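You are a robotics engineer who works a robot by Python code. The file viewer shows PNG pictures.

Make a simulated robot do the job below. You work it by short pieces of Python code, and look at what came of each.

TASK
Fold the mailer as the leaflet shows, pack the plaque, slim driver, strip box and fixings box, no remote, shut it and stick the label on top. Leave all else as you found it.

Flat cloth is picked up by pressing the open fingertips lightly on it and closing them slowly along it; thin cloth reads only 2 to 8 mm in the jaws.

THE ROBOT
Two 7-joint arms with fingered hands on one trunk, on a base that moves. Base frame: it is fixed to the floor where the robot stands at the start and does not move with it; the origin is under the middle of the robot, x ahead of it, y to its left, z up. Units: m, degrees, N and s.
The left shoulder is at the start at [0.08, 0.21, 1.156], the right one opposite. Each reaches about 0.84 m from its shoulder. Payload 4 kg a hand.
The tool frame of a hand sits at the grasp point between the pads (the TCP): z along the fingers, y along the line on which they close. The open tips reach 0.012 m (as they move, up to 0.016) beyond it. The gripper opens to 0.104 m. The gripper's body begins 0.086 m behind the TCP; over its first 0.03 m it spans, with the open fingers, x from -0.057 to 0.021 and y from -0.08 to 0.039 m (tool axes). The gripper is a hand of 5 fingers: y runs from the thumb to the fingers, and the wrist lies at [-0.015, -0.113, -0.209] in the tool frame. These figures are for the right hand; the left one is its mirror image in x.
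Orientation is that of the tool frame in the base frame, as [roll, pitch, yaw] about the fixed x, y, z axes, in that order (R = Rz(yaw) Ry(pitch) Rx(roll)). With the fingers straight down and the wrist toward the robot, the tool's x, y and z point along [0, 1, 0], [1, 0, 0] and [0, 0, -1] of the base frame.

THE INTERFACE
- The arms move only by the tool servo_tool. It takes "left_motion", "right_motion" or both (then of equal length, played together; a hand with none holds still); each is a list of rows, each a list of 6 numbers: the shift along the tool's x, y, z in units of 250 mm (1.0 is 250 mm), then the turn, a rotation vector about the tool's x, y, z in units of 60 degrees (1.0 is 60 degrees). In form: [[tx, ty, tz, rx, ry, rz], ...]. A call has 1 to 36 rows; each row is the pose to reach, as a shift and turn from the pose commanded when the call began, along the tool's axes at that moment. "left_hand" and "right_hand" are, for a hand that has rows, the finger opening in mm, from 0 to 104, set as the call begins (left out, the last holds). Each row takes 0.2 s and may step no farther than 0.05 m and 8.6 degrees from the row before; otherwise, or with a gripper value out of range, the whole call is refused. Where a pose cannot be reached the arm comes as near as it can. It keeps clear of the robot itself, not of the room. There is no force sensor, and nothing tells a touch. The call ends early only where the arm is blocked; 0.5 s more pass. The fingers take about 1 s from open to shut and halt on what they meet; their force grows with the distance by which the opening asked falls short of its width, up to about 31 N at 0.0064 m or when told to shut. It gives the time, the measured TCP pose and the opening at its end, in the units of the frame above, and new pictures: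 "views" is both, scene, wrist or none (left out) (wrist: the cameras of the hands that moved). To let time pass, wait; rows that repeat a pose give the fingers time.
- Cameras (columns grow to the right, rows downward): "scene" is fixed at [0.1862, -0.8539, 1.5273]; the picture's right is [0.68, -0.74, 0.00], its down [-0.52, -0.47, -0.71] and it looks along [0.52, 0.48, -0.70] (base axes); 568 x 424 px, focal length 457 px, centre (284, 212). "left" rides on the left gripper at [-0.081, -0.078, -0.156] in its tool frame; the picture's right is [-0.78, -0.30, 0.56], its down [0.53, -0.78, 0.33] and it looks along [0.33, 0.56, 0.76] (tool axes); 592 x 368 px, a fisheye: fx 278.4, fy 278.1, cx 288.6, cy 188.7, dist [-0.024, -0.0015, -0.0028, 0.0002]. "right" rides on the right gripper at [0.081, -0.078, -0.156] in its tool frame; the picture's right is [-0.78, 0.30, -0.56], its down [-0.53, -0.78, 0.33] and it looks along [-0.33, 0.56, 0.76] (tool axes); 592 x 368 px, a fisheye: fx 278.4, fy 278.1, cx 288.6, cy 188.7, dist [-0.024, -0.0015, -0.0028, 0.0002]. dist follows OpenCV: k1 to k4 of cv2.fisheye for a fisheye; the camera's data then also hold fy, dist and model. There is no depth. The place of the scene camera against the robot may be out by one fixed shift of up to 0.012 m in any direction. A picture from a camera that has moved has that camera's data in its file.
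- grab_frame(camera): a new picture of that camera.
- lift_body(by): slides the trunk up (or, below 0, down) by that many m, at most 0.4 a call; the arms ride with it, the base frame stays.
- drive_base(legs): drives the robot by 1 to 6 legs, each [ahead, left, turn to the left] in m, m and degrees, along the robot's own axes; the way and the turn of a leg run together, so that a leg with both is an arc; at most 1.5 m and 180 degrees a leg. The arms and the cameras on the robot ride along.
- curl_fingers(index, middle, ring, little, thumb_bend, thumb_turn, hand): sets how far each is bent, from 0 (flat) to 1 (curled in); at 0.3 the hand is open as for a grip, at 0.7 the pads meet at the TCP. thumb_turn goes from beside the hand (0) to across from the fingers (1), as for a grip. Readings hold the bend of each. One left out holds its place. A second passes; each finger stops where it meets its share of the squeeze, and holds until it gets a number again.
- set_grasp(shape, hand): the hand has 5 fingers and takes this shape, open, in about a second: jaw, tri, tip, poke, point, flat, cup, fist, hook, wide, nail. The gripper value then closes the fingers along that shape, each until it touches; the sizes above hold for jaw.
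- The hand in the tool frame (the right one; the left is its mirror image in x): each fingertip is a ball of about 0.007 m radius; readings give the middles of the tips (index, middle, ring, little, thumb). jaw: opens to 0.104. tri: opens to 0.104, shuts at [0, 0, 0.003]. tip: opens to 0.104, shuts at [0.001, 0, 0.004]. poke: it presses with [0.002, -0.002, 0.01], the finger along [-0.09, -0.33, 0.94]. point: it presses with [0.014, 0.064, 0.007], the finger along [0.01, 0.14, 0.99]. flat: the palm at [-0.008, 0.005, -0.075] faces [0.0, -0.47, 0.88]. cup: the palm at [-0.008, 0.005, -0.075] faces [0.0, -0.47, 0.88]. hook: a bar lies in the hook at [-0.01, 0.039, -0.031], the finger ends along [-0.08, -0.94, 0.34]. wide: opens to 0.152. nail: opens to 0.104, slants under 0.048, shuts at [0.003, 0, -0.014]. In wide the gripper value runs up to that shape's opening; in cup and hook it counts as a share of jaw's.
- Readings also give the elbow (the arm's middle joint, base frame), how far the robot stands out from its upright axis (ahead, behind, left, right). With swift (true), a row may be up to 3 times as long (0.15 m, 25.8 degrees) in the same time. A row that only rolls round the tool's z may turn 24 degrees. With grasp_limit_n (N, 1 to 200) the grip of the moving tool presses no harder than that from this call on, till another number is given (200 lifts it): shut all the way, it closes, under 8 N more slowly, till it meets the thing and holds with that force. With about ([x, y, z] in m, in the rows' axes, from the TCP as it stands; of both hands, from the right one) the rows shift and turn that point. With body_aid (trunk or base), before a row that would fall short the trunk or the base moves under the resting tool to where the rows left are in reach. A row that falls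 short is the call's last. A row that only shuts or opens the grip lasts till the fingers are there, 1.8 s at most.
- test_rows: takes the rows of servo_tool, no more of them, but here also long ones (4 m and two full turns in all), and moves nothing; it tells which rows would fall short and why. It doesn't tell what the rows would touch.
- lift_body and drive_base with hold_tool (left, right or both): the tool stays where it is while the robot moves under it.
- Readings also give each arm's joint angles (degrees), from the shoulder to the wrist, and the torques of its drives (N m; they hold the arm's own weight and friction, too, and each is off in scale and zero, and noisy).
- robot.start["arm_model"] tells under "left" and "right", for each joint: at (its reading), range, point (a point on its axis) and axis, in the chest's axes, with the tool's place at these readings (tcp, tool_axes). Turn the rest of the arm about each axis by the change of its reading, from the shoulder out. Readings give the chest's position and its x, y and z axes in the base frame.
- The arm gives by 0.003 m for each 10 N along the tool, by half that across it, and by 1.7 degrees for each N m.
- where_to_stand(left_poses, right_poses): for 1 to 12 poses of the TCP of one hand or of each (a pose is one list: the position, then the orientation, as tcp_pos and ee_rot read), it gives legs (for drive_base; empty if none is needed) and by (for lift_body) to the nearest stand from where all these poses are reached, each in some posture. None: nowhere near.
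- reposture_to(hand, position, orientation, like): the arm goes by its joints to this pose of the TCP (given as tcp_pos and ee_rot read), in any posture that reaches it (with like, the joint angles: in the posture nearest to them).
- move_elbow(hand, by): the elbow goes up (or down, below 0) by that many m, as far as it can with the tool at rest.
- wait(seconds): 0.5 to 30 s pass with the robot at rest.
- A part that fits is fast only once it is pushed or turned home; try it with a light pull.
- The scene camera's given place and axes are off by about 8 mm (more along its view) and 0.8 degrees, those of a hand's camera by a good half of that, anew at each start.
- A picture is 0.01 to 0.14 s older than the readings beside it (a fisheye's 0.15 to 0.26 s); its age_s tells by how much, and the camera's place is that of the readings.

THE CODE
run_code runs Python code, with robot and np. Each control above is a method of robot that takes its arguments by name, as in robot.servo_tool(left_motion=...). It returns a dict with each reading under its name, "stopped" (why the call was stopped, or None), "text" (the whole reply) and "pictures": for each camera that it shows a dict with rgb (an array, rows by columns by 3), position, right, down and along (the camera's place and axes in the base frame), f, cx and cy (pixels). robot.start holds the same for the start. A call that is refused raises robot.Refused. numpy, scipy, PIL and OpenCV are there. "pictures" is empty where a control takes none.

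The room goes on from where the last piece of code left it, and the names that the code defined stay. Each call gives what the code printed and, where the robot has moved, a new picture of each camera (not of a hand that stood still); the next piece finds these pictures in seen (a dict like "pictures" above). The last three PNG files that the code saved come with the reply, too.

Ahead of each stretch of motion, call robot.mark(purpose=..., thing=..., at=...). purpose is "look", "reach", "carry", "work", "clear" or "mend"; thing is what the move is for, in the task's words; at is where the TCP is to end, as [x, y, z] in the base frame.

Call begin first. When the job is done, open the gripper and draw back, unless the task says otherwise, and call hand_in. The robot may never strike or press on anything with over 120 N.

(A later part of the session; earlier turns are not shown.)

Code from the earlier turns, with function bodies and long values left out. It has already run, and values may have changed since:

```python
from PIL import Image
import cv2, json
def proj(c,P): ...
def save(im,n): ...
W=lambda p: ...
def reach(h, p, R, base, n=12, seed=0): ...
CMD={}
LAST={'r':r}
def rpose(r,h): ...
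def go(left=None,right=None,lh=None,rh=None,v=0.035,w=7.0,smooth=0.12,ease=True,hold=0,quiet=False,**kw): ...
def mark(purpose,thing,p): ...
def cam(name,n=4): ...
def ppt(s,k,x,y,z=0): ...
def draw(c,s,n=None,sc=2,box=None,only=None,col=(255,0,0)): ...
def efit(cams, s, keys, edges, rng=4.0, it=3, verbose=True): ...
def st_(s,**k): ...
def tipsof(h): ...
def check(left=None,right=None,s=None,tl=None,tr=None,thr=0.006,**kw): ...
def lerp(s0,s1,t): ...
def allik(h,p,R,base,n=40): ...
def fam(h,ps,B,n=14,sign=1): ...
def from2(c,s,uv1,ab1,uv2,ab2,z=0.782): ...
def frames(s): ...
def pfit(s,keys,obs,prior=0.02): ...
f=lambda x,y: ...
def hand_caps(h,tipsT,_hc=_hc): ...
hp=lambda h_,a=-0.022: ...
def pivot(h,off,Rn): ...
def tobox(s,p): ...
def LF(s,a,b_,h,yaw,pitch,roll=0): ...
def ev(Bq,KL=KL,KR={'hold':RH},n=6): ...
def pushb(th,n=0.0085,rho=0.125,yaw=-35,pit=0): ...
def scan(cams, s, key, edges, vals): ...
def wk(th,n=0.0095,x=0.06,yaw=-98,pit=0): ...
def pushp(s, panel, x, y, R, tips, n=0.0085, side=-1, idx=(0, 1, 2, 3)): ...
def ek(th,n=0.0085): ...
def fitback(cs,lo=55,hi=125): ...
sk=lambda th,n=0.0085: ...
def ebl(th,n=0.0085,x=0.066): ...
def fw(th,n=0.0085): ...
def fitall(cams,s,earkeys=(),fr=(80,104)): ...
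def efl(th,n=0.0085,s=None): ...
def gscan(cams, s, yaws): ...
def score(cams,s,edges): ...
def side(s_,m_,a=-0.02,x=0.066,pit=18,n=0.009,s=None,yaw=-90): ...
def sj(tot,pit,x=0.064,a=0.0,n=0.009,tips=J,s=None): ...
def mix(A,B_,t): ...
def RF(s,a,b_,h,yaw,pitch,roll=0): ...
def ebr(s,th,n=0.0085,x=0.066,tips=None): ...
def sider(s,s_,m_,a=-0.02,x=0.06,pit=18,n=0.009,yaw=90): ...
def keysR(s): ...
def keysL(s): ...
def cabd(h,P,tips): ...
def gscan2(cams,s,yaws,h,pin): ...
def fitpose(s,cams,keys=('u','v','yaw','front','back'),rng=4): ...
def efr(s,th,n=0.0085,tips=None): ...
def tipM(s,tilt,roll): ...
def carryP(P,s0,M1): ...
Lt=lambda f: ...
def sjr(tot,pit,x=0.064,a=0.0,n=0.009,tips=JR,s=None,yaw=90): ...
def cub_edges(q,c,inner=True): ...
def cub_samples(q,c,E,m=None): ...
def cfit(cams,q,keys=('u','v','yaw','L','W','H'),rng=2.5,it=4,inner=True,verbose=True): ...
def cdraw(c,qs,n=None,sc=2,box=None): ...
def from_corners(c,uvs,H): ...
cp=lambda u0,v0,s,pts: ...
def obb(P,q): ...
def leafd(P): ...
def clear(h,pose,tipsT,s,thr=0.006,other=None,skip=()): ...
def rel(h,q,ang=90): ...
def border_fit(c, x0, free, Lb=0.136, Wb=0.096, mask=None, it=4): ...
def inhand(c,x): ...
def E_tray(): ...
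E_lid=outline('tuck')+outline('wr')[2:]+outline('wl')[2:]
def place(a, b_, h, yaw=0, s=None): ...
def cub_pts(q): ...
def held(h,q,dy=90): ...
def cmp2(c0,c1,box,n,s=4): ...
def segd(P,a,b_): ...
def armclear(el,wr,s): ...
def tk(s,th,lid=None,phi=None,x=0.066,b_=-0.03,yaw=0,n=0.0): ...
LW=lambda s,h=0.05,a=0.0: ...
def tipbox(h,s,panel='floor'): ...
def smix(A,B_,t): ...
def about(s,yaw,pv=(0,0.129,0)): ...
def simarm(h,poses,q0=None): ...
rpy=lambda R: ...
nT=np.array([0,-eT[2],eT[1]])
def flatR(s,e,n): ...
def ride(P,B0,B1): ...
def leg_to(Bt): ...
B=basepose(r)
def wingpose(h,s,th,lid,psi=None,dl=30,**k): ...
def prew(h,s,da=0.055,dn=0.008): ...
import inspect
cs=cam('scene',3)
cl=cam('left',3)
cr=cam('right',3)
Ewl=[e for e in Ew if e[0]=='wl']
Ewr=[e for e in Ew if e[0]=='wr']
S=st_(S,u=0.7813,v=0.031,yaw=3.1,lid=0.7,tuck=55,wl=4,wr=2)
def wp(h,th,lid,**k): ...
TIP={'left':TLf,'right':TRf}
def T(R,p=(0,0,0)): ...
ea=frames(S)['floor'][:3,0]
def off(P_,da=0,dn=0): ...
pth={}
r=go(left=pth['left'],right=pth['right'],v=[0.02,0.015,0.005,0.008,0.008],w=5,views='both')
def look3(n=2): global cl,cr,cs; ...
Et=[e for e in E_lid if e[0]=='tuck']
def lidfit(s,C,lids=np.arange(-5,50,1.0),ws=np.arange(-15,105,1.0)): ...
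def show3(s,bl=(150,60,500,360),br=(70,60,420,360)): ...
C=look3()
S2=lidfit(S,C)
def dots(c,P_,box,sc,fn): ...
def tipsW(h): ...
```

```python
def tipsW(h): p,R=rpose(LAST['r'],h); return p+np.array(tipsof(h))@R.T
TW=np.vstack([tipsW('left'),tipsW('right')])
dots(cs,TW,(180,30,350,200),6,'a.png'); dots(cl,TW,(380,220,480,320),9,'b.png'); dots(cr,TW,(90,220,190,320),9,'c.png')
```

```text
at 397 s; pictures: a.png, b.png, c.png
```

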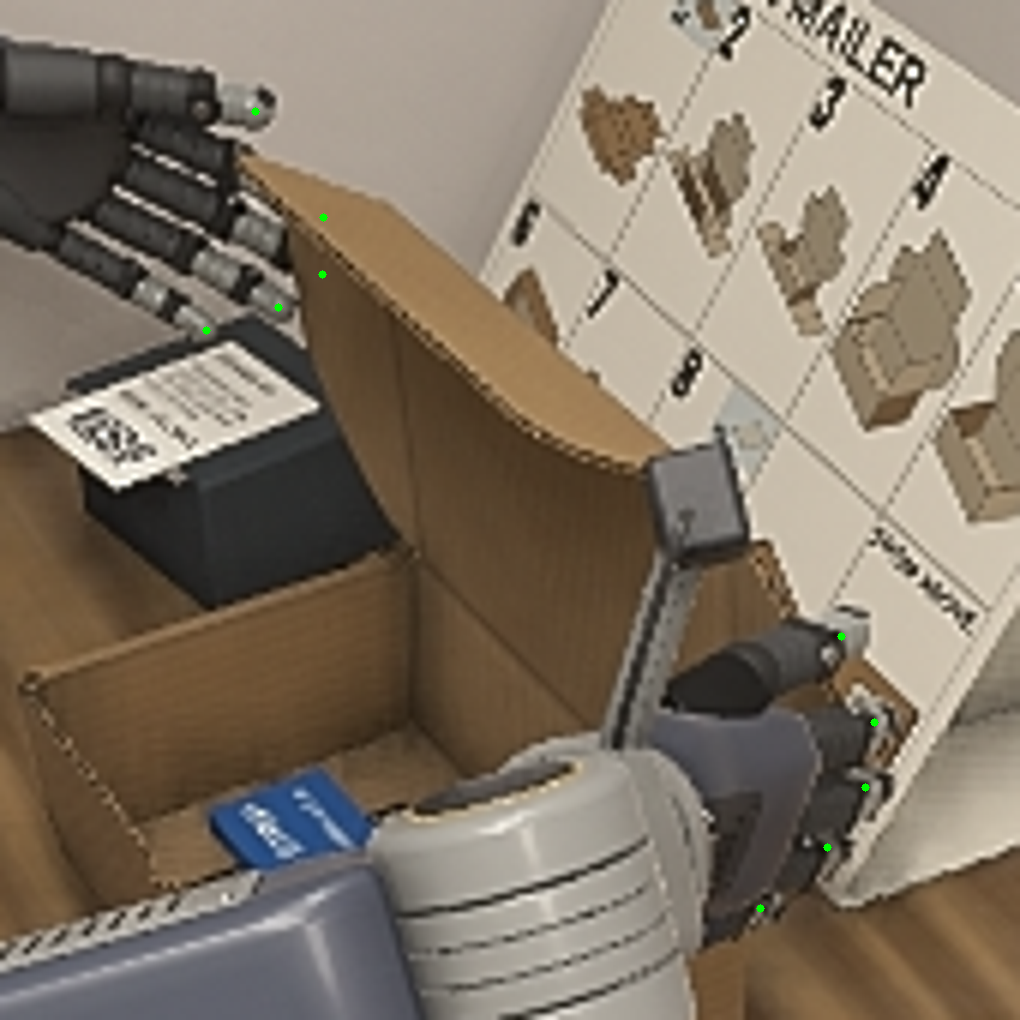

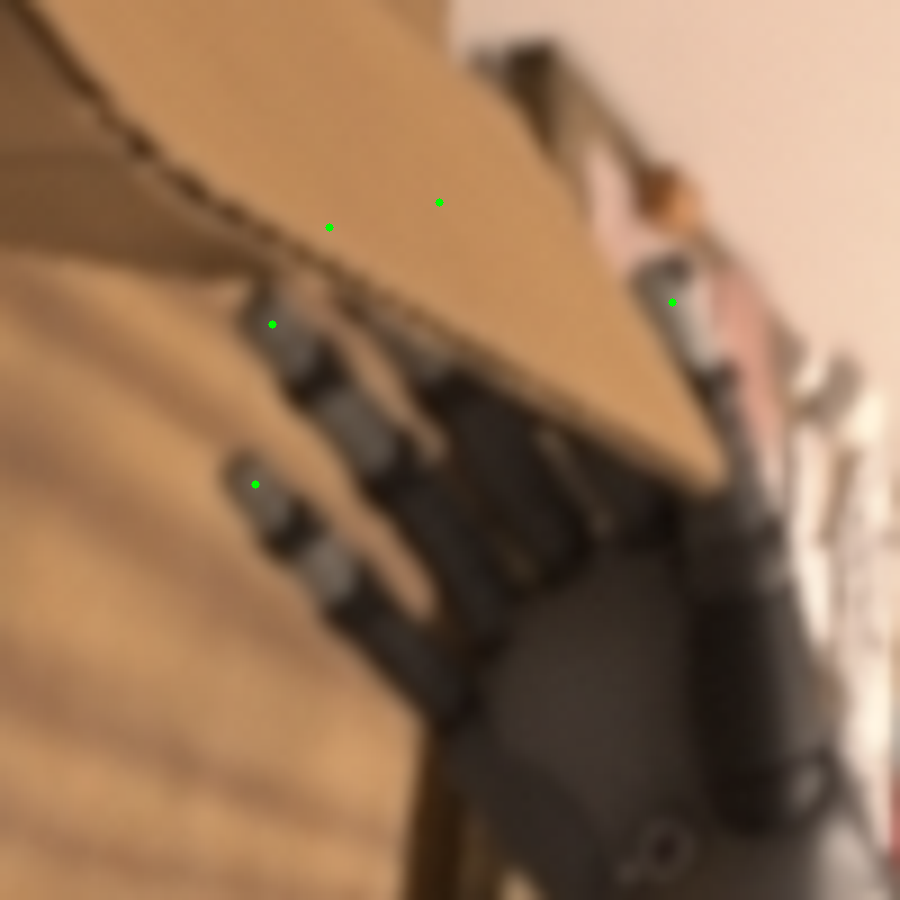

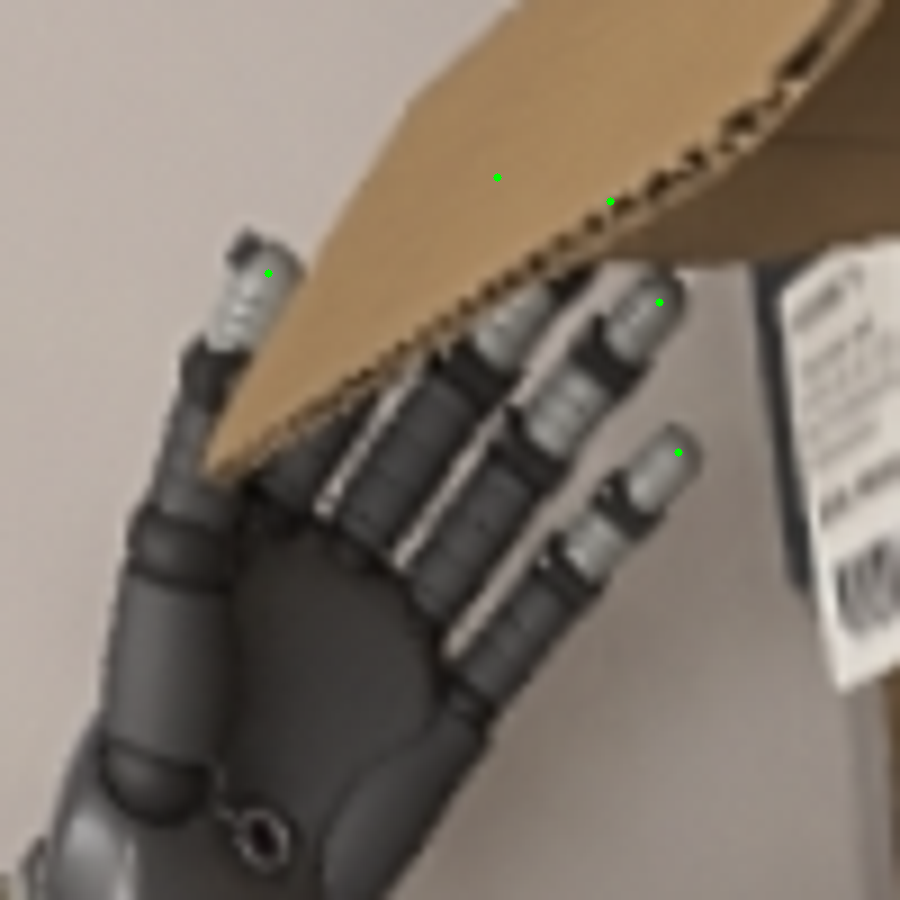

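```python
Fb=frames(S)['floor'][:3,:3]
def sh(h,d): return (CMD[h][0]+Fb@np.array(d,float),CMD[h][1])
pl_=sh('left',[-0.005,-0.007,0]); pr_=sh('right',[-0.010,0.009,0])
mark('work','lid wings of the mailer',pr_[0])
r=go(left=[pl_],right=[pr_],v=0.005,w=5,views='both')
C=look3(); S2=lidfit(S2,C); show3(S2)
print(tipbox('left',S2,'wl')); print(tipbox('right',S2,'wr'))
for h in ('left','right'): print(h,np.round((np.array(tipsof(h))-TIP[h])[:3]*1000,1).tolist())
```

```text
t 398.5 stopped: None
  left tcp [0.7687 0.183  1.0222] err mm [2.3 3.6 0.8] rot [0.4 0.1 1.5] w 0.0 elb [0.46 0.1  1.08] q [-32.2, 41.1, 84.6, 88.2, 21.9, -98.2, 11.6] tq [-5.04, 8.28, -4.29, 1.16, 1.94, -1.19, -0.33]
  right tcp [ 0.7784 -0.1232  1.0213] err mm [ 0.9 -6.8 -0.1] rot [-0.4  0.1 -1.4] w 0.0001 elb [ 0.38 -0.22  1.02] q [20.0, 16.2, 0.4, 87.9, 57.1, -77.2, 36.8] tq [-3.73, 7.47, -2.87, 6.27, 2.18, -0.46, -0.27]
lid [(7.0, 40.42), (8.0, 35.51), (6.0, 21.79), (1.0, 20.01)] median 15.05
wl [(14.0, 25.94), (13.0, 25.43), (15.0, 25.2), (12.0, 24.48)] median 14.3
wr [(19.0, 23.23), (16.0, 23.21), (15.0, 22.29), (14.0, 22.26)] median 14.53
{'u': 0.7816, 'v': 0.0331, 'yaw': 3.1649, 'lid': 7.2189, 'tuck': 54.147, 'wl': 14.1837, 'wr': 17.591} n 765 med 0.5
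[[ 0.0686 -0.1273 -0.0206]
 [ 0.0676 -0.102  -0.0144]
 [ 0.0801 -0.0897  0.0012]
 [ 0.0969 -0.0856  0.0291]
 [ 0.0807 -0.176  -0.0026]]
[[ 0.076   0.1259 -0.0187]
 [ 0.0768  0.1    -0.015 ]
 [ 0.0862  0.0889  0.0024]
 [ 0.1039  0.0848  0.0323]
 [ 0.0879  0.1766 -0.0016]]
left [[-0.5, 0.9, -0.7], [-0.8, -1.0, 1.5], [-0.3, -0.8, -0.2]]
right [[-1.0, 0.9, -1.6], [-0.4, 1.4, -1.1], [0.1, -0.9, 1.2]]
at 399 s; pictures: scene, right, left, a.png, b.png, c.png
```

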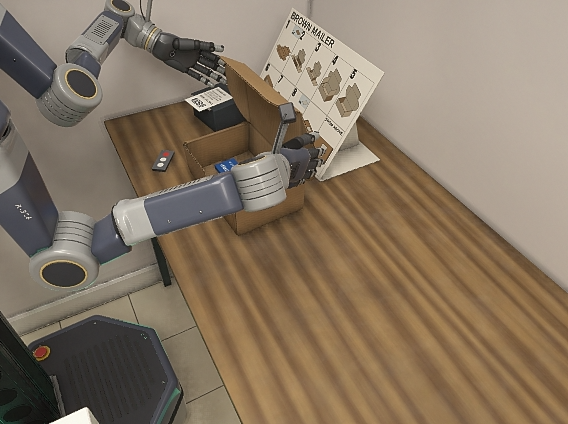

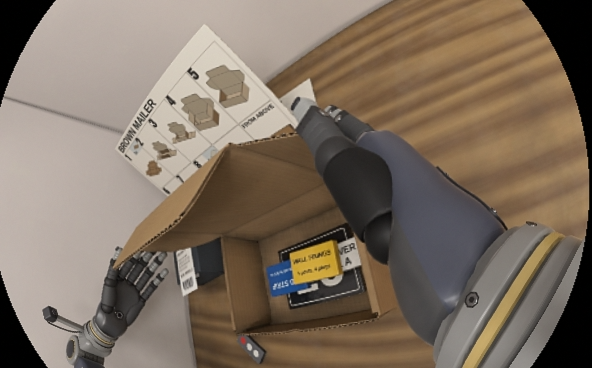

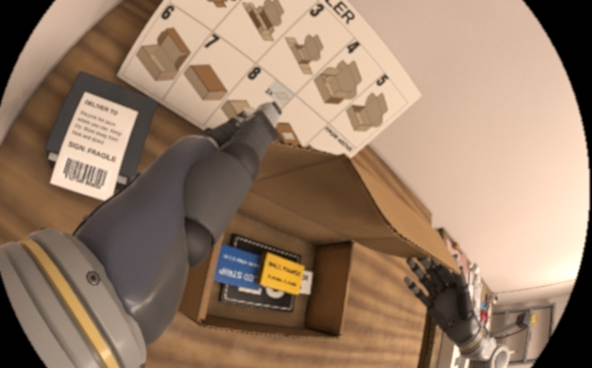

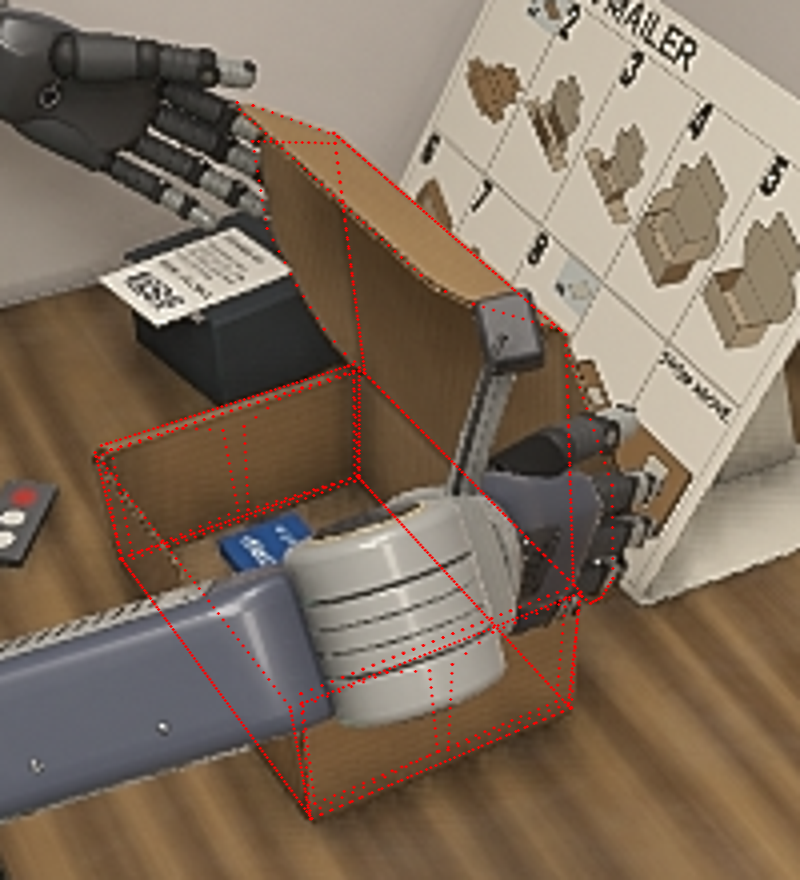

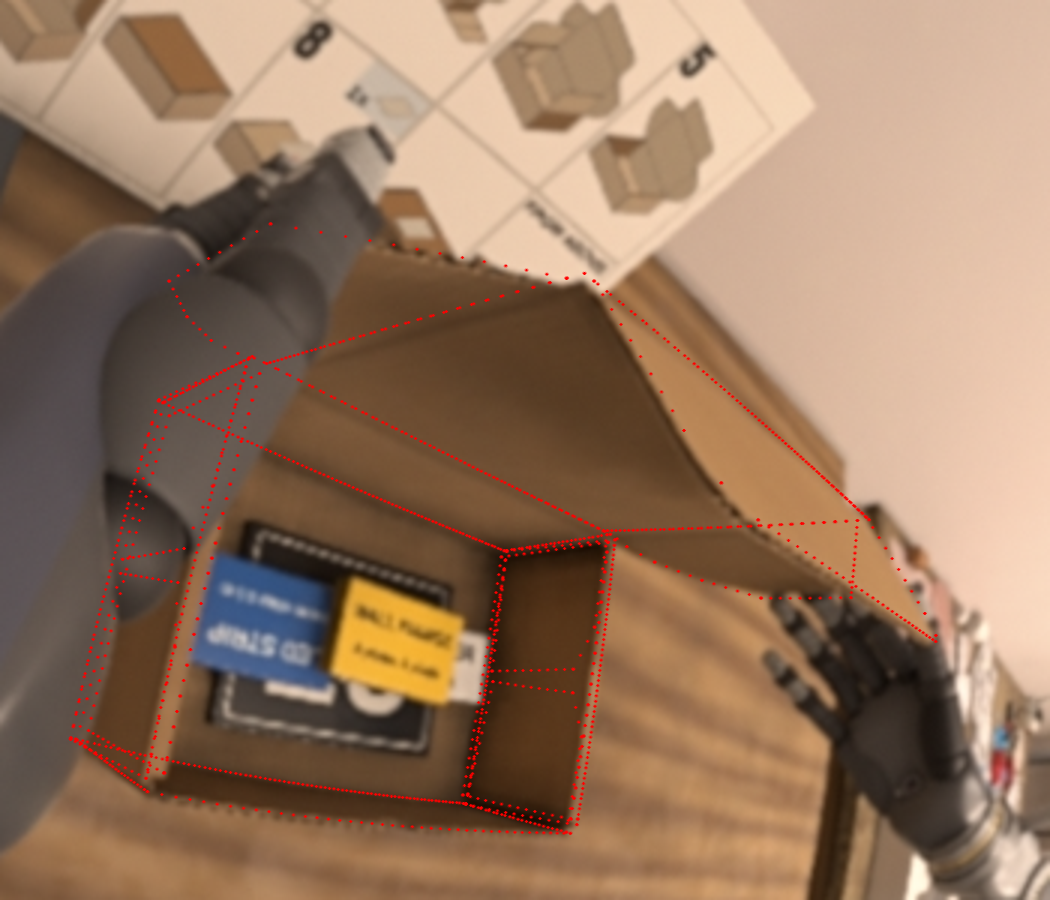

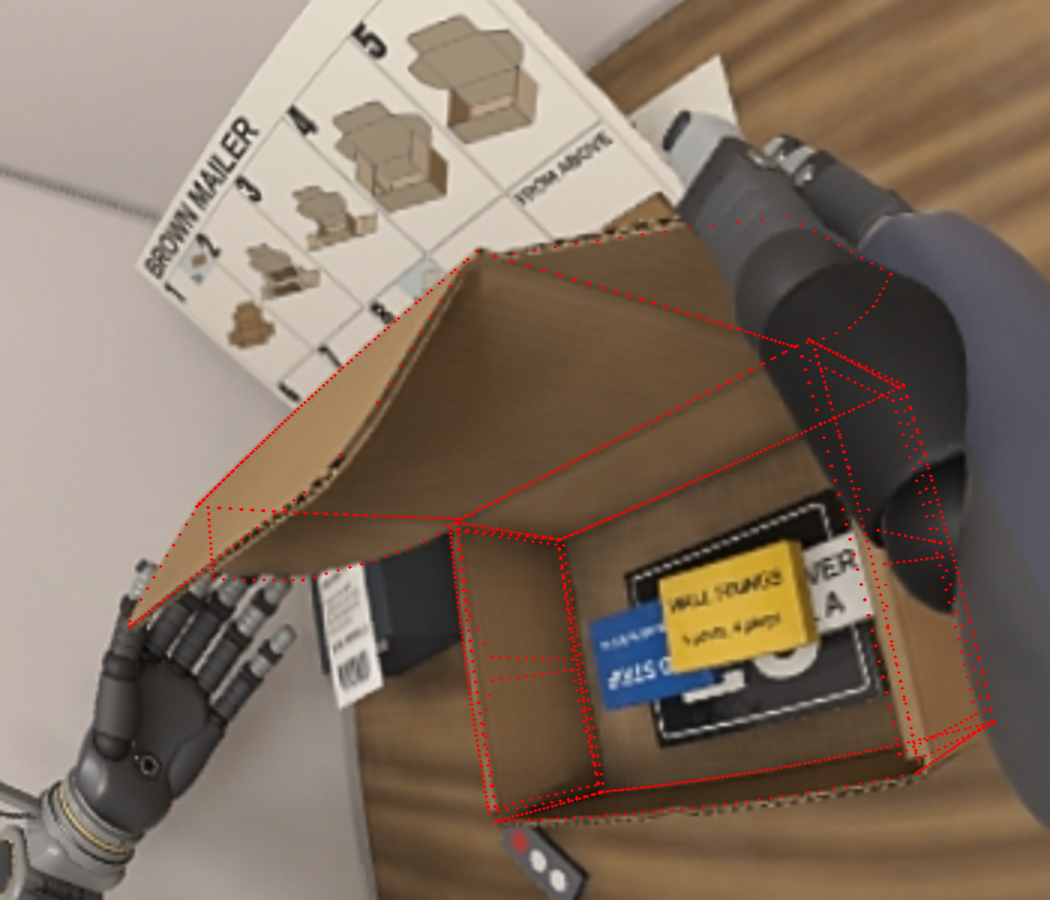

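```python
pl_=[sh('left',[-0.012,-0.004,0]),sh('left',[-0.026,-0.013,0])]; pr_=[sh('right',[-0.008,0.003,0]),sh('right',[-0.021,0.011,0])]
mark('work','lid wings of the mailer',pr_[-1][0])
r=go(left=pl_,right=pr_,v=0.007,w=5,views='both')
C=look3(); S2=lidfit(S2,C); show3(S2)
print(tipbox('left',S2,'wl')); print(tipbox('right',S2,'wr'))
```

```text
t 400.2 stopped: None
  left tcp [0.7421 0.1666 1.0221] err mm [0.9 1.6 0.7] rot [0.5 0.2 1. ] w 0.0959 elb [0.44 0.09 1.08] q [-39.9, 39.2, 90.2, 94.2, 23.5, -99.5, 11.9] tq [-2.36, 7.1, -3.28, 1.96, 1.92, -0.6, -0.15]
  right tcp [ 0.7566 -0.1083  1.0215] err mm [ 0.7 -1.8  0.1] rot [-0.2 -0.1 -0.7] w 0.096 elb [ 0.36 -0.21  1.01] q [19.3, 12.1, 0.1, 92.6, 57.1, -77.3, 37.5] tq [-1.33, 7.22, -1.2, 5.23, 1.41, 0.01, -0.19]
lid [(3.0, 39.88), (2.0, 39.64), (4.0, 26.74), (22.0, 23.59)] median 16.04
wl [(42.0, 34.48), (44.0, 33.72), (43.0, 33.69), (45.0, 33.49)] median 16.41
wr [(40.0, 23.82), (39.0, 23.37), (45.0, 23.15), (44.0, 23.02)] median 17.96
{'u': 0.7827, 'v': 0.0325, 'yaw': 3.6274, 'lid': 2.7973, 'tuck': 54.2822, 'wl': 42.4467, 'wr': 41.2109} n 738 med 0.56
[[ 0.0627 -0.1265 -0.0112]
 [ 0.065  -0.1004 -0.009 ]
 [ 0.0825 -0.0885  0.0001]
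 [ 0.1107 -0.0815  0.0139]
 [ 0.0857 -0.1742 -0.0007]]
[[ 0.0681  0.1264 -0.0084]
 [ 0.0694  0.1031 -0.0071]
 [ 0.0868  0.0872  0.0005]
 [ 0.1142  0.0819  0.0205]
 [ 0.0912  0.1745  0.0021]]
at 400 s; pictures: scene, right, left, a.png, b.png, c.png
```

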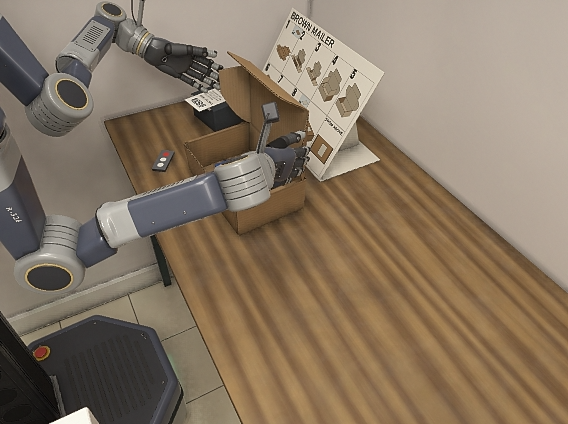

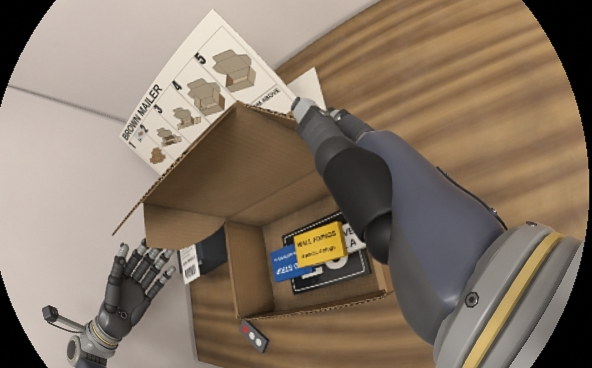

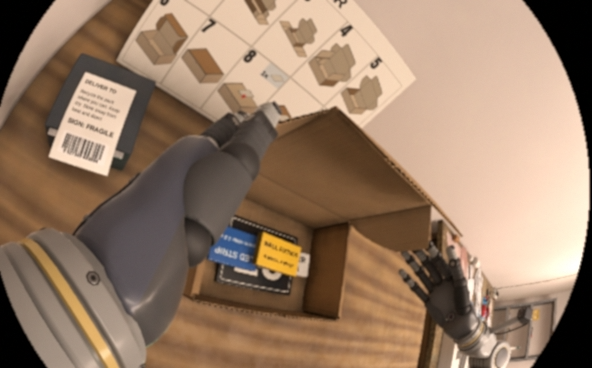

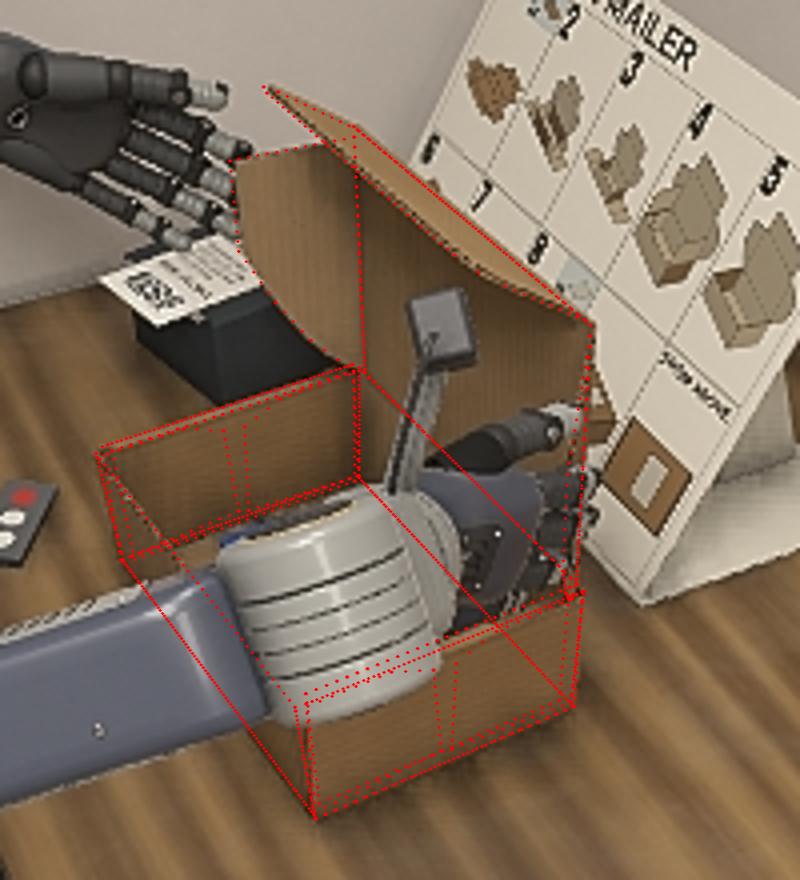

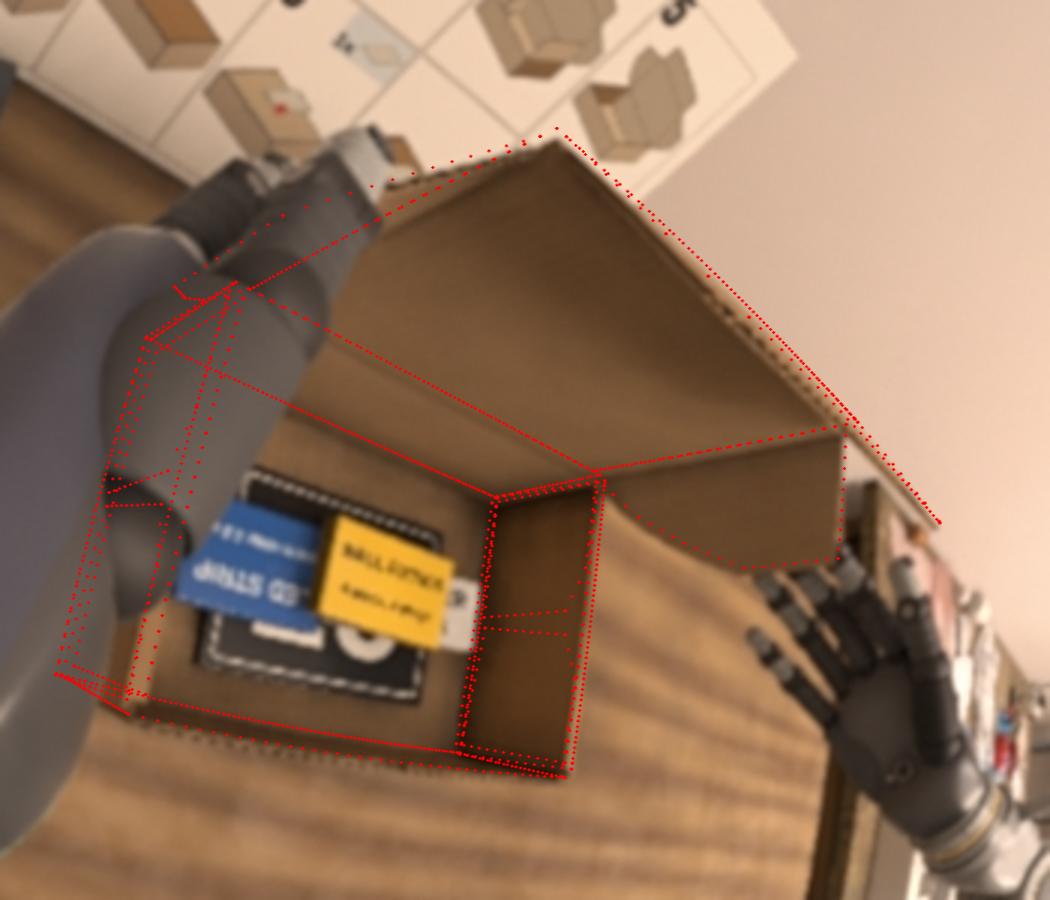

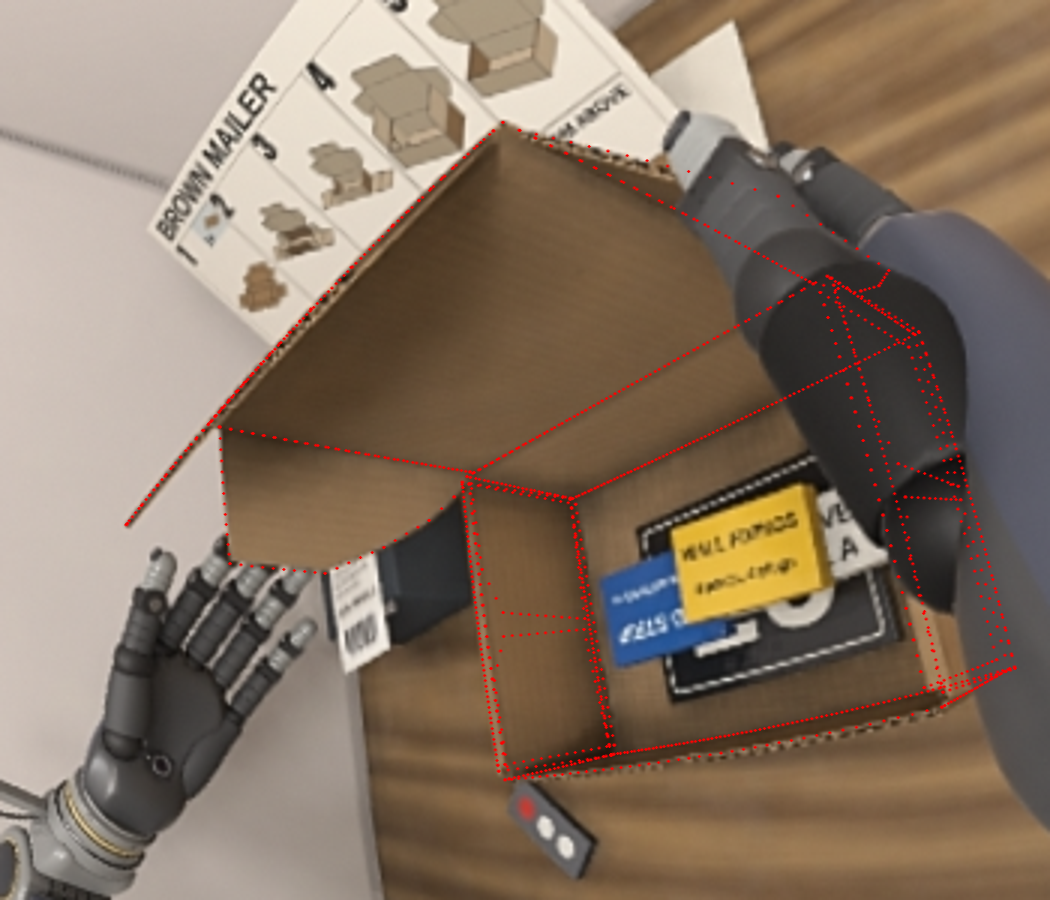

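```python
S=st_(S,u=0.7822,v=0.0325,yaw=3.4,lid=2.8,tuck=54.3,wl=42.4,wr=41.2)
def wt(h,th,lid,x,y,psi=60,dl=30,n=0.008,s=None):
    s=s or S; sg=1 if h=='right' else -1; k='wr' if h=='right' else 'wl'; s2=st_(s,lid=lid,wl=th,wr=th); ps,d=np.radians([psi,dl])
    R=flatR(s,[np.sin(ps)*np.cos(d),sg*np.cos(ps)*np.cos(d),-np.sin(d)],[-np.cos(ps),sg*np.sin(ps),0])
    return (ppt(s2,k,x,sg*y,-n)-R@TIP[h][1],R),s2
for h in ('left','right'):
    print(h,'cmd tip',np.round(tobox(S,CMD[h][0]+CMD[h][1]@TIP[h][1]),4))
    for a_ in ((42,2.8,0.067,0.102,72,30),(60,3,0.064,0.102,68,30),(75,3,0.062,0.102,64,30),(88,3,0.060,0.102,60,30),(70,3,0.060,0.104,60,30),(50,3,0.052,0.122,58,30),(75,3,0.05,0.124,60,30),(97,3,0.048,0.124,60,30),(97,25,0.048,0.124,60,30),(97,40,0.048,0.124,60,33),(97,50,0.048,0.124,60,36),(97,55,0.048,0.124,60,40),(97,55,0.048,0.124,50,40)):
        P_,s2=wt(h,*a_); k='w'+h[0]; F_=frames(s2)[k]; tp=(P_[0]+TIP[h]@P_[1].T-F_[:3,3])@F_[:3,:3]
        print(a_,np.round(tobox(S,P_[0]+P_[1]@TIP[h][1]),3),clear(h,P_,TIP[h],frames(s2),0.010),np.round(tp[[0,2]]*1000).tolist(),reach(h,P_[0],P_[1],B) if a_[1]>30 else '')
```

```text
84.0027,  31.8228]), array([ 0.3201, -0.2087,  1.0115]), array([ 0.602 , -0.2786,  1.0895])), (np.float64(30.97635181663722), array([ 42.5652,   3.9167, -25.6962,  97.5645,  59.9717, -84.0236,  31.8116]), array([ 0.3201, -0.2086,  1.0115]), array([ 0.602 , -0.2786,  1.0895])), (np.float64(30.390430994799132), array([ 32.9576,   3.6756, -15.5151,  97.5657,  59.4111, -84.6096,  31.4681]), array([ 0.3211, -0.205 ,  1.0114]), array([ 0.602 , -0.2786,  1.0895])), (np.float64(21.116232597465824), array([  85.8838,   40.899 , -103.2362,   97.5601,  -89.3726,   47.0572, -137.7318]), array([ 0.3273, -0.4011,  1.0885]), array([ 0.602 , -0.2787,  1.0894])),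 (np.float64(17.421012177527203), array([ 89.579 ,  27.5262, -94.4118,  97.5639,  79.5585, -60.5121,  40.8293]), array([ 0.3109, -0.3411,  1.0469]), array([ 0.602 , -0.2786,  1.0895]))]
(97, 50, 0.048, 0.124, 60, 36) [-0.034 -0.125  0.135] {'tt-lid': 9, 'tt-tuck': 9, 't0-wr': -6, 't1-wr': -1} [[26.0, 138.0, -4.0], [66.0, 128.0, -21.0]] [(np.float64(31.982186708347598), array([ 75.0178,   4.5174, -60.6517,  97.0907,  59.4248, -82.2032,  33.3435]), array([ 0.3113, -0.2188,  1.0122]), array([ 0.5987, -0.2746,  1.081 ])), (np.float64(31.802002659167428), array([ 65.8877,   3.545 , -50.5137,  97.1092,  58.4686, -83.198 ,  32.7578]), array([ 0.3126, -0.2125,  1.0118]), array([ 0.5986, -0.2746,  1.081 ])), (np.float64(31.774320045156088), array([ 65.4554,   3.528 , -50.0575,  97.1001,  58.4505, -83.2257,  32.7307]), array([ 0.3127, -0.2123,  1.0118]), array([ 0.5986, -0.2746,  1.081 ])), (np.float64(31.611282082169353), array([ 63.2266,   3.3878, -47.6643,  97.0914,  58.2919, -83.3887,  32.6222]), array([ 0.313 , -0.2113,  1.0118]), array([ 0.5987, -0.2746,  1.081 ])), (np.float64(31.263475490594587), array([ 58.174 ,   3.0949, -42.2561,  97.0967,  57.9542, -83.7365,  32.4078]), array([ 0.3135, -0.2091,  1.0117]), array([ 0.5986, -0.2746,  1.081 ])), (np.float64(30.88012440078853), array([ 51.2115,   2.8147, -34.9044,  97.0912,  57.5806, -84.1199,  32.161 ]), array([ 0.3141, -0.2067,  1.0116]), array([ 0.5987, -0.2746,  1.081 ])), (np.float64(30.60018739119792), array([ 45.282 ,   2.6377, -28.6873,  97.0948,  57.3044, -84.3998,  31.9835]), array([ 0.3145, -0.2049,  1.0115]), array([ 0.5987, -0.2746,  1.081 ])), (np.float64(30.579765826765083), array([ 44.806 ,   2.6276, -28.1912,  97.091 ,  57.2855, -84.4202,  31.9679]), array([ 0.3146, -0.2047,  1.0115]), array([ 0.5987, -0.2746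,  1.081 ])), (np.float64(30.545053338627866), array([ 44.009 ,   2.6077, -27.3582,  97.0925,  57.2505, -84.4549,  31.9465]), array([ 0.3146, -0.2045,  1.0115]), array([ 0.5987, -0.2746,  1.081 ])), (np.float64(30.32835372529408), array([ 38.7414,   2.5002, -21.8684,  97.0916,  57.0367, -84.6716,  31.8053]), array([ 0.315 , -0.2031,  1.0115]), array([ 0.5987, -0.2746,  1.081 ])), (np.float64(21.10994501774198), array([  85.8901,   41.8194, -105.9609,   97.0887,  -90.8984,   46.1119, -135.5615]), array([ 0.328 , -0.4052,  1.0924]), array([ 0.5987, -0.2747,  1.0809])), (np.float64(17.25427434914735), array([ 89.7457,  31.8002, -99.9738,  97.0928,  80.7293, -56.3252,  43.2647]), array([ 0.3118, -0.3621,  1.0591]), array([ 0.5986, -0.2746,  1.081 ]))]
(97, 55, 0.048, 0.124, 60, 40) [-0.037 -0.125  0.124] {'tt-lid': 3, 'tt-tuck': 6, 'f0-wr': 9, 't0-wr': -7, 't1-wr': -2, 'tt-wr': 8} [[25.0, 135.0, -2.0], [65.0, 131.0, -21.0]] [(np.float64(32.58415720200638), array([ 71.5001,   6.3664, -59.8803,  96.9434,  57.2162, -82.4158,  37.8665]), array([ 0.316 , -0.2283,  1.0128]), array([ 0.605 , -0.2683,  1.0857])), (np.float64(31.71683395495198), array([ 75.2832,   7.2142, -64.4851,  96.9434,  57.9923, -81.6071,  38.3847]), array([ 0.3151, -0.2335,  1.0134]), array([ 0.605 , -0.2683,  1.0857])), (np.float64(31.51835012192329), array([ 64.6183,   5.3027, -51.9043,  96.9598,  56.1769, -83.4816,  37.176 ]), array([ 0.3171, -0.2213,  1.0122]), array([ 0.6049, -0.2683,  1.0857])), (np.float64(31.26595737421482), array([ 62.3131,   5.0736, -49.3392,  96.9445,  55.9226, -83.734 ,  36.9913]), array([ 0.3175, -0.2197,  1.0121]), array([ 0.605 , -0.2683,  1.0857])), (np.float64(30.720163869921294), array([ 56.924 ,   4.593 , -43.3827,  96.9469,  55.377 , -84.2798,  36.6167]), array([ 0.3181, -0.2161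,  1.0118]), array([ 0.6049, -0.2683,  1.0857])), (np.float64(30.208486813523763), array([ 50.6457,   4.1931, -36.5716,  96.9443,  54.8588, -84.7915,  36.2575]), array([ 0.3188, -0.2127,  1.0117]), array([ 0.605 , -0.2683,  1.0857])), (np.float64(30.018784031023742), array([ 48.0264,   4.0573, -33.7528,  96.9478,  54.6635, -84.9812,  36.1264]), array([ 0.3191, -0.2114,  1.0116]), array([ 0.6049, -0.2683,  1.0857])), (np.float64(29.748911694865797), array([ 43.923 ,   3.8854, -29.3662,  96.9445,  54.3883, -85.2511,  35.9298]), array([ 0.3195, -0.2096,  1.0115]), array([ 0.605 , -0.2683,  1.0857])), (np.float64(29.738449657182414), array([ 43.7568,   3.8797, -29.1893,  96.9431,  54.3782, -85.2616,  35.9213]), array([ 0.3195, -0.2096,  1.0115]), array([ 0.605 , -0.2683,  1.0857])), (np.float64(29.737535706627312), array([ 43.7446,   3.8789, -29.1759,  96.944 ,  54.3769, -85.2625,  35.9214]), array([ 0.3195, -0.2096,  1.0115]), array([ 0.605 , -0.2683,  1.0857])), (np.float64(25.48641948430945), array([  81.5136,   46.3454, -107.1055,   96.9409,  -91.2933,   43.9276, -129.2009]), array([ 0.347 , -0.4209,  1.1095]), array([ 0.605 , -0.2684,  1.0856])), (np.float64(20.80430636072724), array([ 86.1957,  33.4626, -98.9574,  96.9666,  78.1779, -57.0414,  48.831 ]), array([ 0.3225, -0.3695,  1.0637]), array([ 0.6049, -0.2683,  1.0857]))]
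(97, 55, 0.048, 0.124, 50, 40) [-0.037 -0.125  0.124] {'tt-lid': 4, 'tt-tuck': 7, 't0-wr': -8, 't1-wr': -2, 'tt-wr': 8} [[25.0, 135.0, -1.0], [63.0, 129.0, -24.0]] [(np.float64(29.622186839418404), array([  77.3778,   41.5182,  -94.7807,   89.5058,  -87.8634,   60.9184, -142.2312]), array([ 0.3566, -0.3986,  1.0888]), array([ 0.6375, -0.2913,  1.0856])), (np.float64(29.41979031293434), array([ 77.5802,  33.5172, -86.875 ,  89.5133,  84.1754, -68.8936,  37.4801]), array([ 0.3468, -0.3646,  1.0616]), array([ 0.6374, -0.2912,  1.0857])), (np.float64(27.47463649510229), array([ 61.1996,  15.2768, -52.0118,  89.5107,  65.5014, -87.5254,  32.346 ]), array([ 0.3452, -0.2659,  1.0195]), array([ 0.6374, -0.2912,  1.0857])), (np.float64(27.23587467024973), array([ 60.5768,  15.0706, -51.1456,  89.5114,  65.2406, -87.7641,  32.2367]), array([ 0.3454, -0.2645,  1.0192]), array([ 0.6374, -0.2912,  1.0857])), (np.float64(26.88883234514296), array([ 59.6356,  14.7732, -49.8467,  89.5147,  64.8611, -88.1112,  32.0754]), array([ 0.3457, -0.2624,  1.0188]), array([ 0.6374, -0.2912,  1.0857])), (np.float64(25.992756761151668), array([ 56.9624,  14.0348, -46.2573,  89.5127,  63.8688, -89.0072,  31.6456]), array([ 0.3465, -0.257 ,  1.0178]), array([ 0.6374, -0.2912,  1.0857])), (np.float64(25.01833397171339), array([ 53.6409,  13.277 , -41.9313,  89.5106,  62.7741, -89.9817,  31.1552]), array([ 0.3475, -0.2511,  1.0167]), array([ 0.6375, -0.2912,  1.0857])), (np.float64(23.515509242217107), array([ 47.5633,  12.2237, -34.2844,  89.5103,  61.0458, -91.4845,  30.3523]), array([ 0.3493, -0.2418,  1.0154]), array([ 0.6375, -0.2912,  1.0857])), (np.float64(22.762985604718537), array([ 44.0346,  11.7499, -29.9513,  89.5247,  60.1505, -92.237 ,  29.9296]), array([ 0.3502, -0.2371,  1.0149]), array([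 0.6374, -0.2912,  1.0857])), (np.float64(22.473854317986337), array([ 42.5975,  11.5925, -28.2075,  89.5241,  59.8096, -92.5261,  29.7699]), array([ 0.3506, -0.2353,  1.0147]), array([ 0.6374, -0.2912,  1.0857])), (np.float64(22.339319935797334), array([ 41.9135,  11.5287, -27.3903,  89.5104,  59.6567, -92.6607,  29.6826]), array([ 0.3508, -0.2345,  1.0146]), array([ 0.6375, -0.2912,  1.0857])), (np.float64(21.638310029026186), array([ 38.164 ,  11.1751, -22.888 ,  89.5208,  58.8062, -93.3617,  29.2713]), array([ 0.3518, -0.23  ,  1.0142]), array([ 0.6374, -0.2912,  1.0857]))]
at 400 s; pictures: none, as the robot has not moved
```

```python
def marg(h,P_,B_=None):
    o=reach(h,P_[0],P_[1],B if B_ is None else B_); return round(float(o[0][0])) if o else None
for h in ('left','right'):
    print(h,'cmd tip',np.round(tobox(S,CMD[h][0]+CMD[h][1]@TIP[h][1]),4))
    for a_ in ((42,2.8,0.067,0.102,72,30),(60,3,0.064,0.102,68,30),(75,3,0.062,0.102,64,30),(88,3,0.060,0.102,60,30),(50,3,0.052,0.122,58,30),(97,3,0.048,0.124,60,30),(97,25,0.048,0.124,60,30),(97,40,0.048,0.124,60,30),(97,50,0.048,0.124,60,30),(97,55,0.048,0.124,60,30),(97,50,0.048,0.124,60,20)):
        P_,s2=wt(h,*a_); k='w'+h[0]; F_=frames(s2)[k]; tp=(P_[0]+TIP[h]@P_[1].T-F_[:3,3])@F_[:3,:3]
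        print(a_,np.round(tobox(S,P_[0]+P_[1]@TIP[h][1]),3),clear(h,P_,TIP[h],frames(s2),0.010),np.round(tp[[0,2,4]]*1000).astype(int).tolist())
```

```text
left cmd tip [0.0528 0.1746 0.1872]
(42, 2.8, 0.067, 0.102, 72, 30) [0.051 0.178 0.189] {'f0-wl': 7, 't0-wl': -6, 'f1-wl': 8, 't1-wl': -7, 't2-wl': -5} [[65, -128, -10], [83, -88, 0], [87, -176, 2]]
(60, 3, 0.064, 0.102, 68, 30) [0.038 0.161 0.189] {'f0-wl': 7, 't0-wl': -1, 'f1-wl': 7, 't1-wl': -2, 't2-wl': -3} [[62, -128, -9], [82, -88, -6], [86, -177, -6]]
(75, 3, 0.062, 0.102, 64, 30) [0.032 0.146 0.189] {'t0-wl': -1, 't1-wl': -1, 't2-wl': 3} [[59, -128, -8], [80, -88, -12], [83, -177, -13]]
(88, 3, 0.06, 0.102, 60, 30) [0.03  0.133 0.189] {'t0-wl': -2, 't1-wl': -1, 't2-wl': 8} [[57, -128, -8], [76, -88, -17], [79, -177, -19]]
(50, 3, 0.052, 0.122, 58, 30) [0.055 0.162 0.209] {'t0-wl': 0, 'f1-wl': -1, 't1-wl': -3, 't2-wl': -4} [[50, -148, -9], [70, -108, -6], [74, -196, -6]]
(97, 3, 0.048, 0.124, 60, 30) [0.041 0.125 0.211] {'t0-wl': -2, 't1-wl': -1} [[46, -150, -7], [62, -110, -20], [65, -199, -22]]
(97, 25, 0.048, 0.124, 60, 30) [-0.002  0.125  0.183] {'tt-tuck': 9, 't0-wl': -3, 't1-wl': -2} [[36, -147, -6], [66, -117, -20], [36, -200, -18]]
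(97, 40, 0.048, 0.124, 60, 30) [-0.023  0.125  0.156] {'t0-wl': -4, 't1-wl': -2} [[30, -143, -5], [67, -122, -20], [17, -195, -16]]
(97, 50, 0.048, 0.124, 60, 30) [-0.034  0.125  0.135] {'t0-wl': -4, 't1-wl': -1} [[27, -140, -5], [67, -126, -20], [5, -188, -15]]
(97, 55, 0.048, 0.124, 60, 30) [-0.037  0.125  0.124] {'t0-wl': -5, 't1-wl': -2} [[26, -138, -5], [67, -128, -20], [0, -184, -14]]
(97, 50, 0.048, 0.124, 60, 20) [-0.034  0.125  0.135] {'t0-wl': -2, 't1-wl': -1, 't2-wl': 9} [[30, -143, -8], [68, -122, -19], [15, -193, -22]]
right cmd tip [ 0.051  -0.1781  0.1872]
(42, 2.8, 0.067, 0.102, 72, 30) [ 0.051 -0.178  0.189] {'f0-wr': 7, 't0-wr': -6, 'f1-wr': 8, 't1-wr': -7, 't2-wr': -5} [[65, 128, -10], [83, 88, 0], [87, 176, 2]]
(60, 3, 0.064, 0.102, 68, 30) [ 0.038 -0.161  0.189] {'f0-wr': 7, 't0-wr': -1, 'f1-wr': 7, 't1-wr': -2, 't2-wr': -3} [[62, 128, -9], [82, 88, -6], [86, 177, -6]]
(75, 3, 0.062, 0.102, 64, 30) [ 0.032 -0.146  0.189] {'t0-wr': -1, 't1-wr': -2, 't2-wr': 3} [[59, 128, -8], [80, 88, -12], [83, 177, -13]]
(88, 3, 0.06, 0.102, 60, 30) [ 0.03  -0.133  0.189] {'t0-wr': -2, 't1-wr': -1, 't2-wr': 8} [[57, 128, -8], [76, 88, -17], [79, 177, -19]]
(50, 3, 0.052, 0.122, 58, 30) [ 0.055 -0.162  0.209] {'t0-wr': 0, 'f1-wr': -1, 't1-wr': -3, 't2-wr': -4} [[50, 148, -9], [70, 108, -6], [74, 196, -6]]
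(97, 3, 0.048, 0.124, 60, 30) [ 0.041 -0.125  0.211] {'t0-wr': -2, 't1-wr': -2} [[46, 150, -7], [62, 110, -20], [65, 199, -22]]
(97, 25, 0.048, 0.124, 60, 30) [-0.002 -0.125  0.183] {'tt-tuck': 9, 't0-wr': -3, 't1-wr': -2} [[36, 147, -6], [66, 117, -20], [36, 200, -18]]
(97, 40, 0.048, 0.124, 60, 30) [-0.023 -0.125  0.156] {'t0-wr': -4, 't1-wr': -1} [[30, 143, -5], [67, 122, -20], [17, 195, -16]]
(97, 50, 0.048, 0.124, 60, 30) [-0.034 -0.125  0.135] {'t0-wr': -4, 't1-wr': -1} [[27, 140, -5], [67, 126, -20], [5, 188, -15]]
(97, 55, 0.048, 0.124, 60, 30) [-0.037 -0.125  0.124] {'t0-wr': -5, 't1-wr': -2} [[26, 138, -5], [67, 128, -20], [0, 184, -14]]
(97, 50, 0.048, 0.124, 60, 20) [-0.034 -0.125  0.135] {'t0-wr': -2, 't1-wr': -1, 't2-wr': 9} [[30, 143, -8], [68, 122, -19], [15, 193, -22]]
at 400 s; pictures: none, as the robot has not moved
```

```python
seq=[(60,3,0.064,0.102,68,30,0.006),(75,3,0.062,0.102,64,30,0.006),(88,3,0.060,0.102,60,30,0.006),(70,3,0.061,0.102,60,30,0.008),(58,3,0.060,0.106,59,29,0.009),(49,3,0.056,0.121,57,28,0.010),(62,3,0.055,0.123,58,27,0.008),(80,3,0.054,0.123,60,26,0.007),(96,3,0.053,0.123,60,25,0.006)]
pth={h:[wt(h,*a_)[0] for a_ in seq] for h in ('left','right')}
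mark('work','lid wings of the mailer',pth['right'][2][0])
r=go(left=pth['left'][:3],right=pth['right'][:3],v=0.012,w=5,views='both')
C=look3(); S2=lidfit(S2,C); show3(S2)
print(tipbox('left',S2,'wl')); print(tipbox('right',S2,'wr'))
```

```text
t 401.8 stopped: None
  left tcp [0.7147 0.1349 1.0229] err mm [ 0.3 -0.1 -0.3] rot [0.4 0.  0.2] w 0.0959 elb [0.44 0.09 1.07] q [-40.5, 37.7, 87.2, 93.4, 25.1, -106.6, 9.7] tq [-0.62, 7.03, -2.92, 2.27, 1.57, -0.21, -0.25]
  right tcp [ 0.7275 -0.0791  1.0227] err mm [ 0.5 -1.8 -0.5] rot [-0.2 -0.1 -0.3] w 0.0002 elb [ 0.37 -0.22  1.02] q [18.4, 13.2, -1.4, 91.7, 60.5, -84.4, 33.2] tq [-0.58, 7.21, -0.73, 5.6, 1.31, 0.05, -0.18]
lid [(2.0, 43.94), (3.0, 37.63), (25.0, 23.38), (1.0, 22.21)] median 15.84
wl [(87.0, 32.75), (86.0, 32.57), (85.0, 32.27), (88.0, 32.03)] median 15.99
wr [(92.0, 24.93), (89.0, 24.77), (90.0, 24.56), (93.0, 24.56)] median 18.62
{'u': 0.7817, 'v': 0.031, 'yaw': 3.5712, 'lid': 1.7945, 'tuck': 54.7936, 'wl': 82.7467, 'wr': 90.9781} n 726 med 0.52
[[ 0.0608 -0.1256 -0.0024]
 [ 0.0619 -0.1011 -0.0027]
 [ 0.0789 -0.0874 -0.0098]
 [ 0.1081 -0.0804 -0.0221]
 [ 0.0827 -0.1736 -0.012 ]]
[[ 0.0602  0.1265 -0.0075]
 [ 0.0596  0.1009 -0.0108]
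 [ 0.076   0.086  -0.0208]
 [ 0.1067  0.081  -0.0347]
 [ 0.0816  0.1744 -0.023 ]]
at 402 s; pictures: scene, right, left, a.png, b.png, c.png
```

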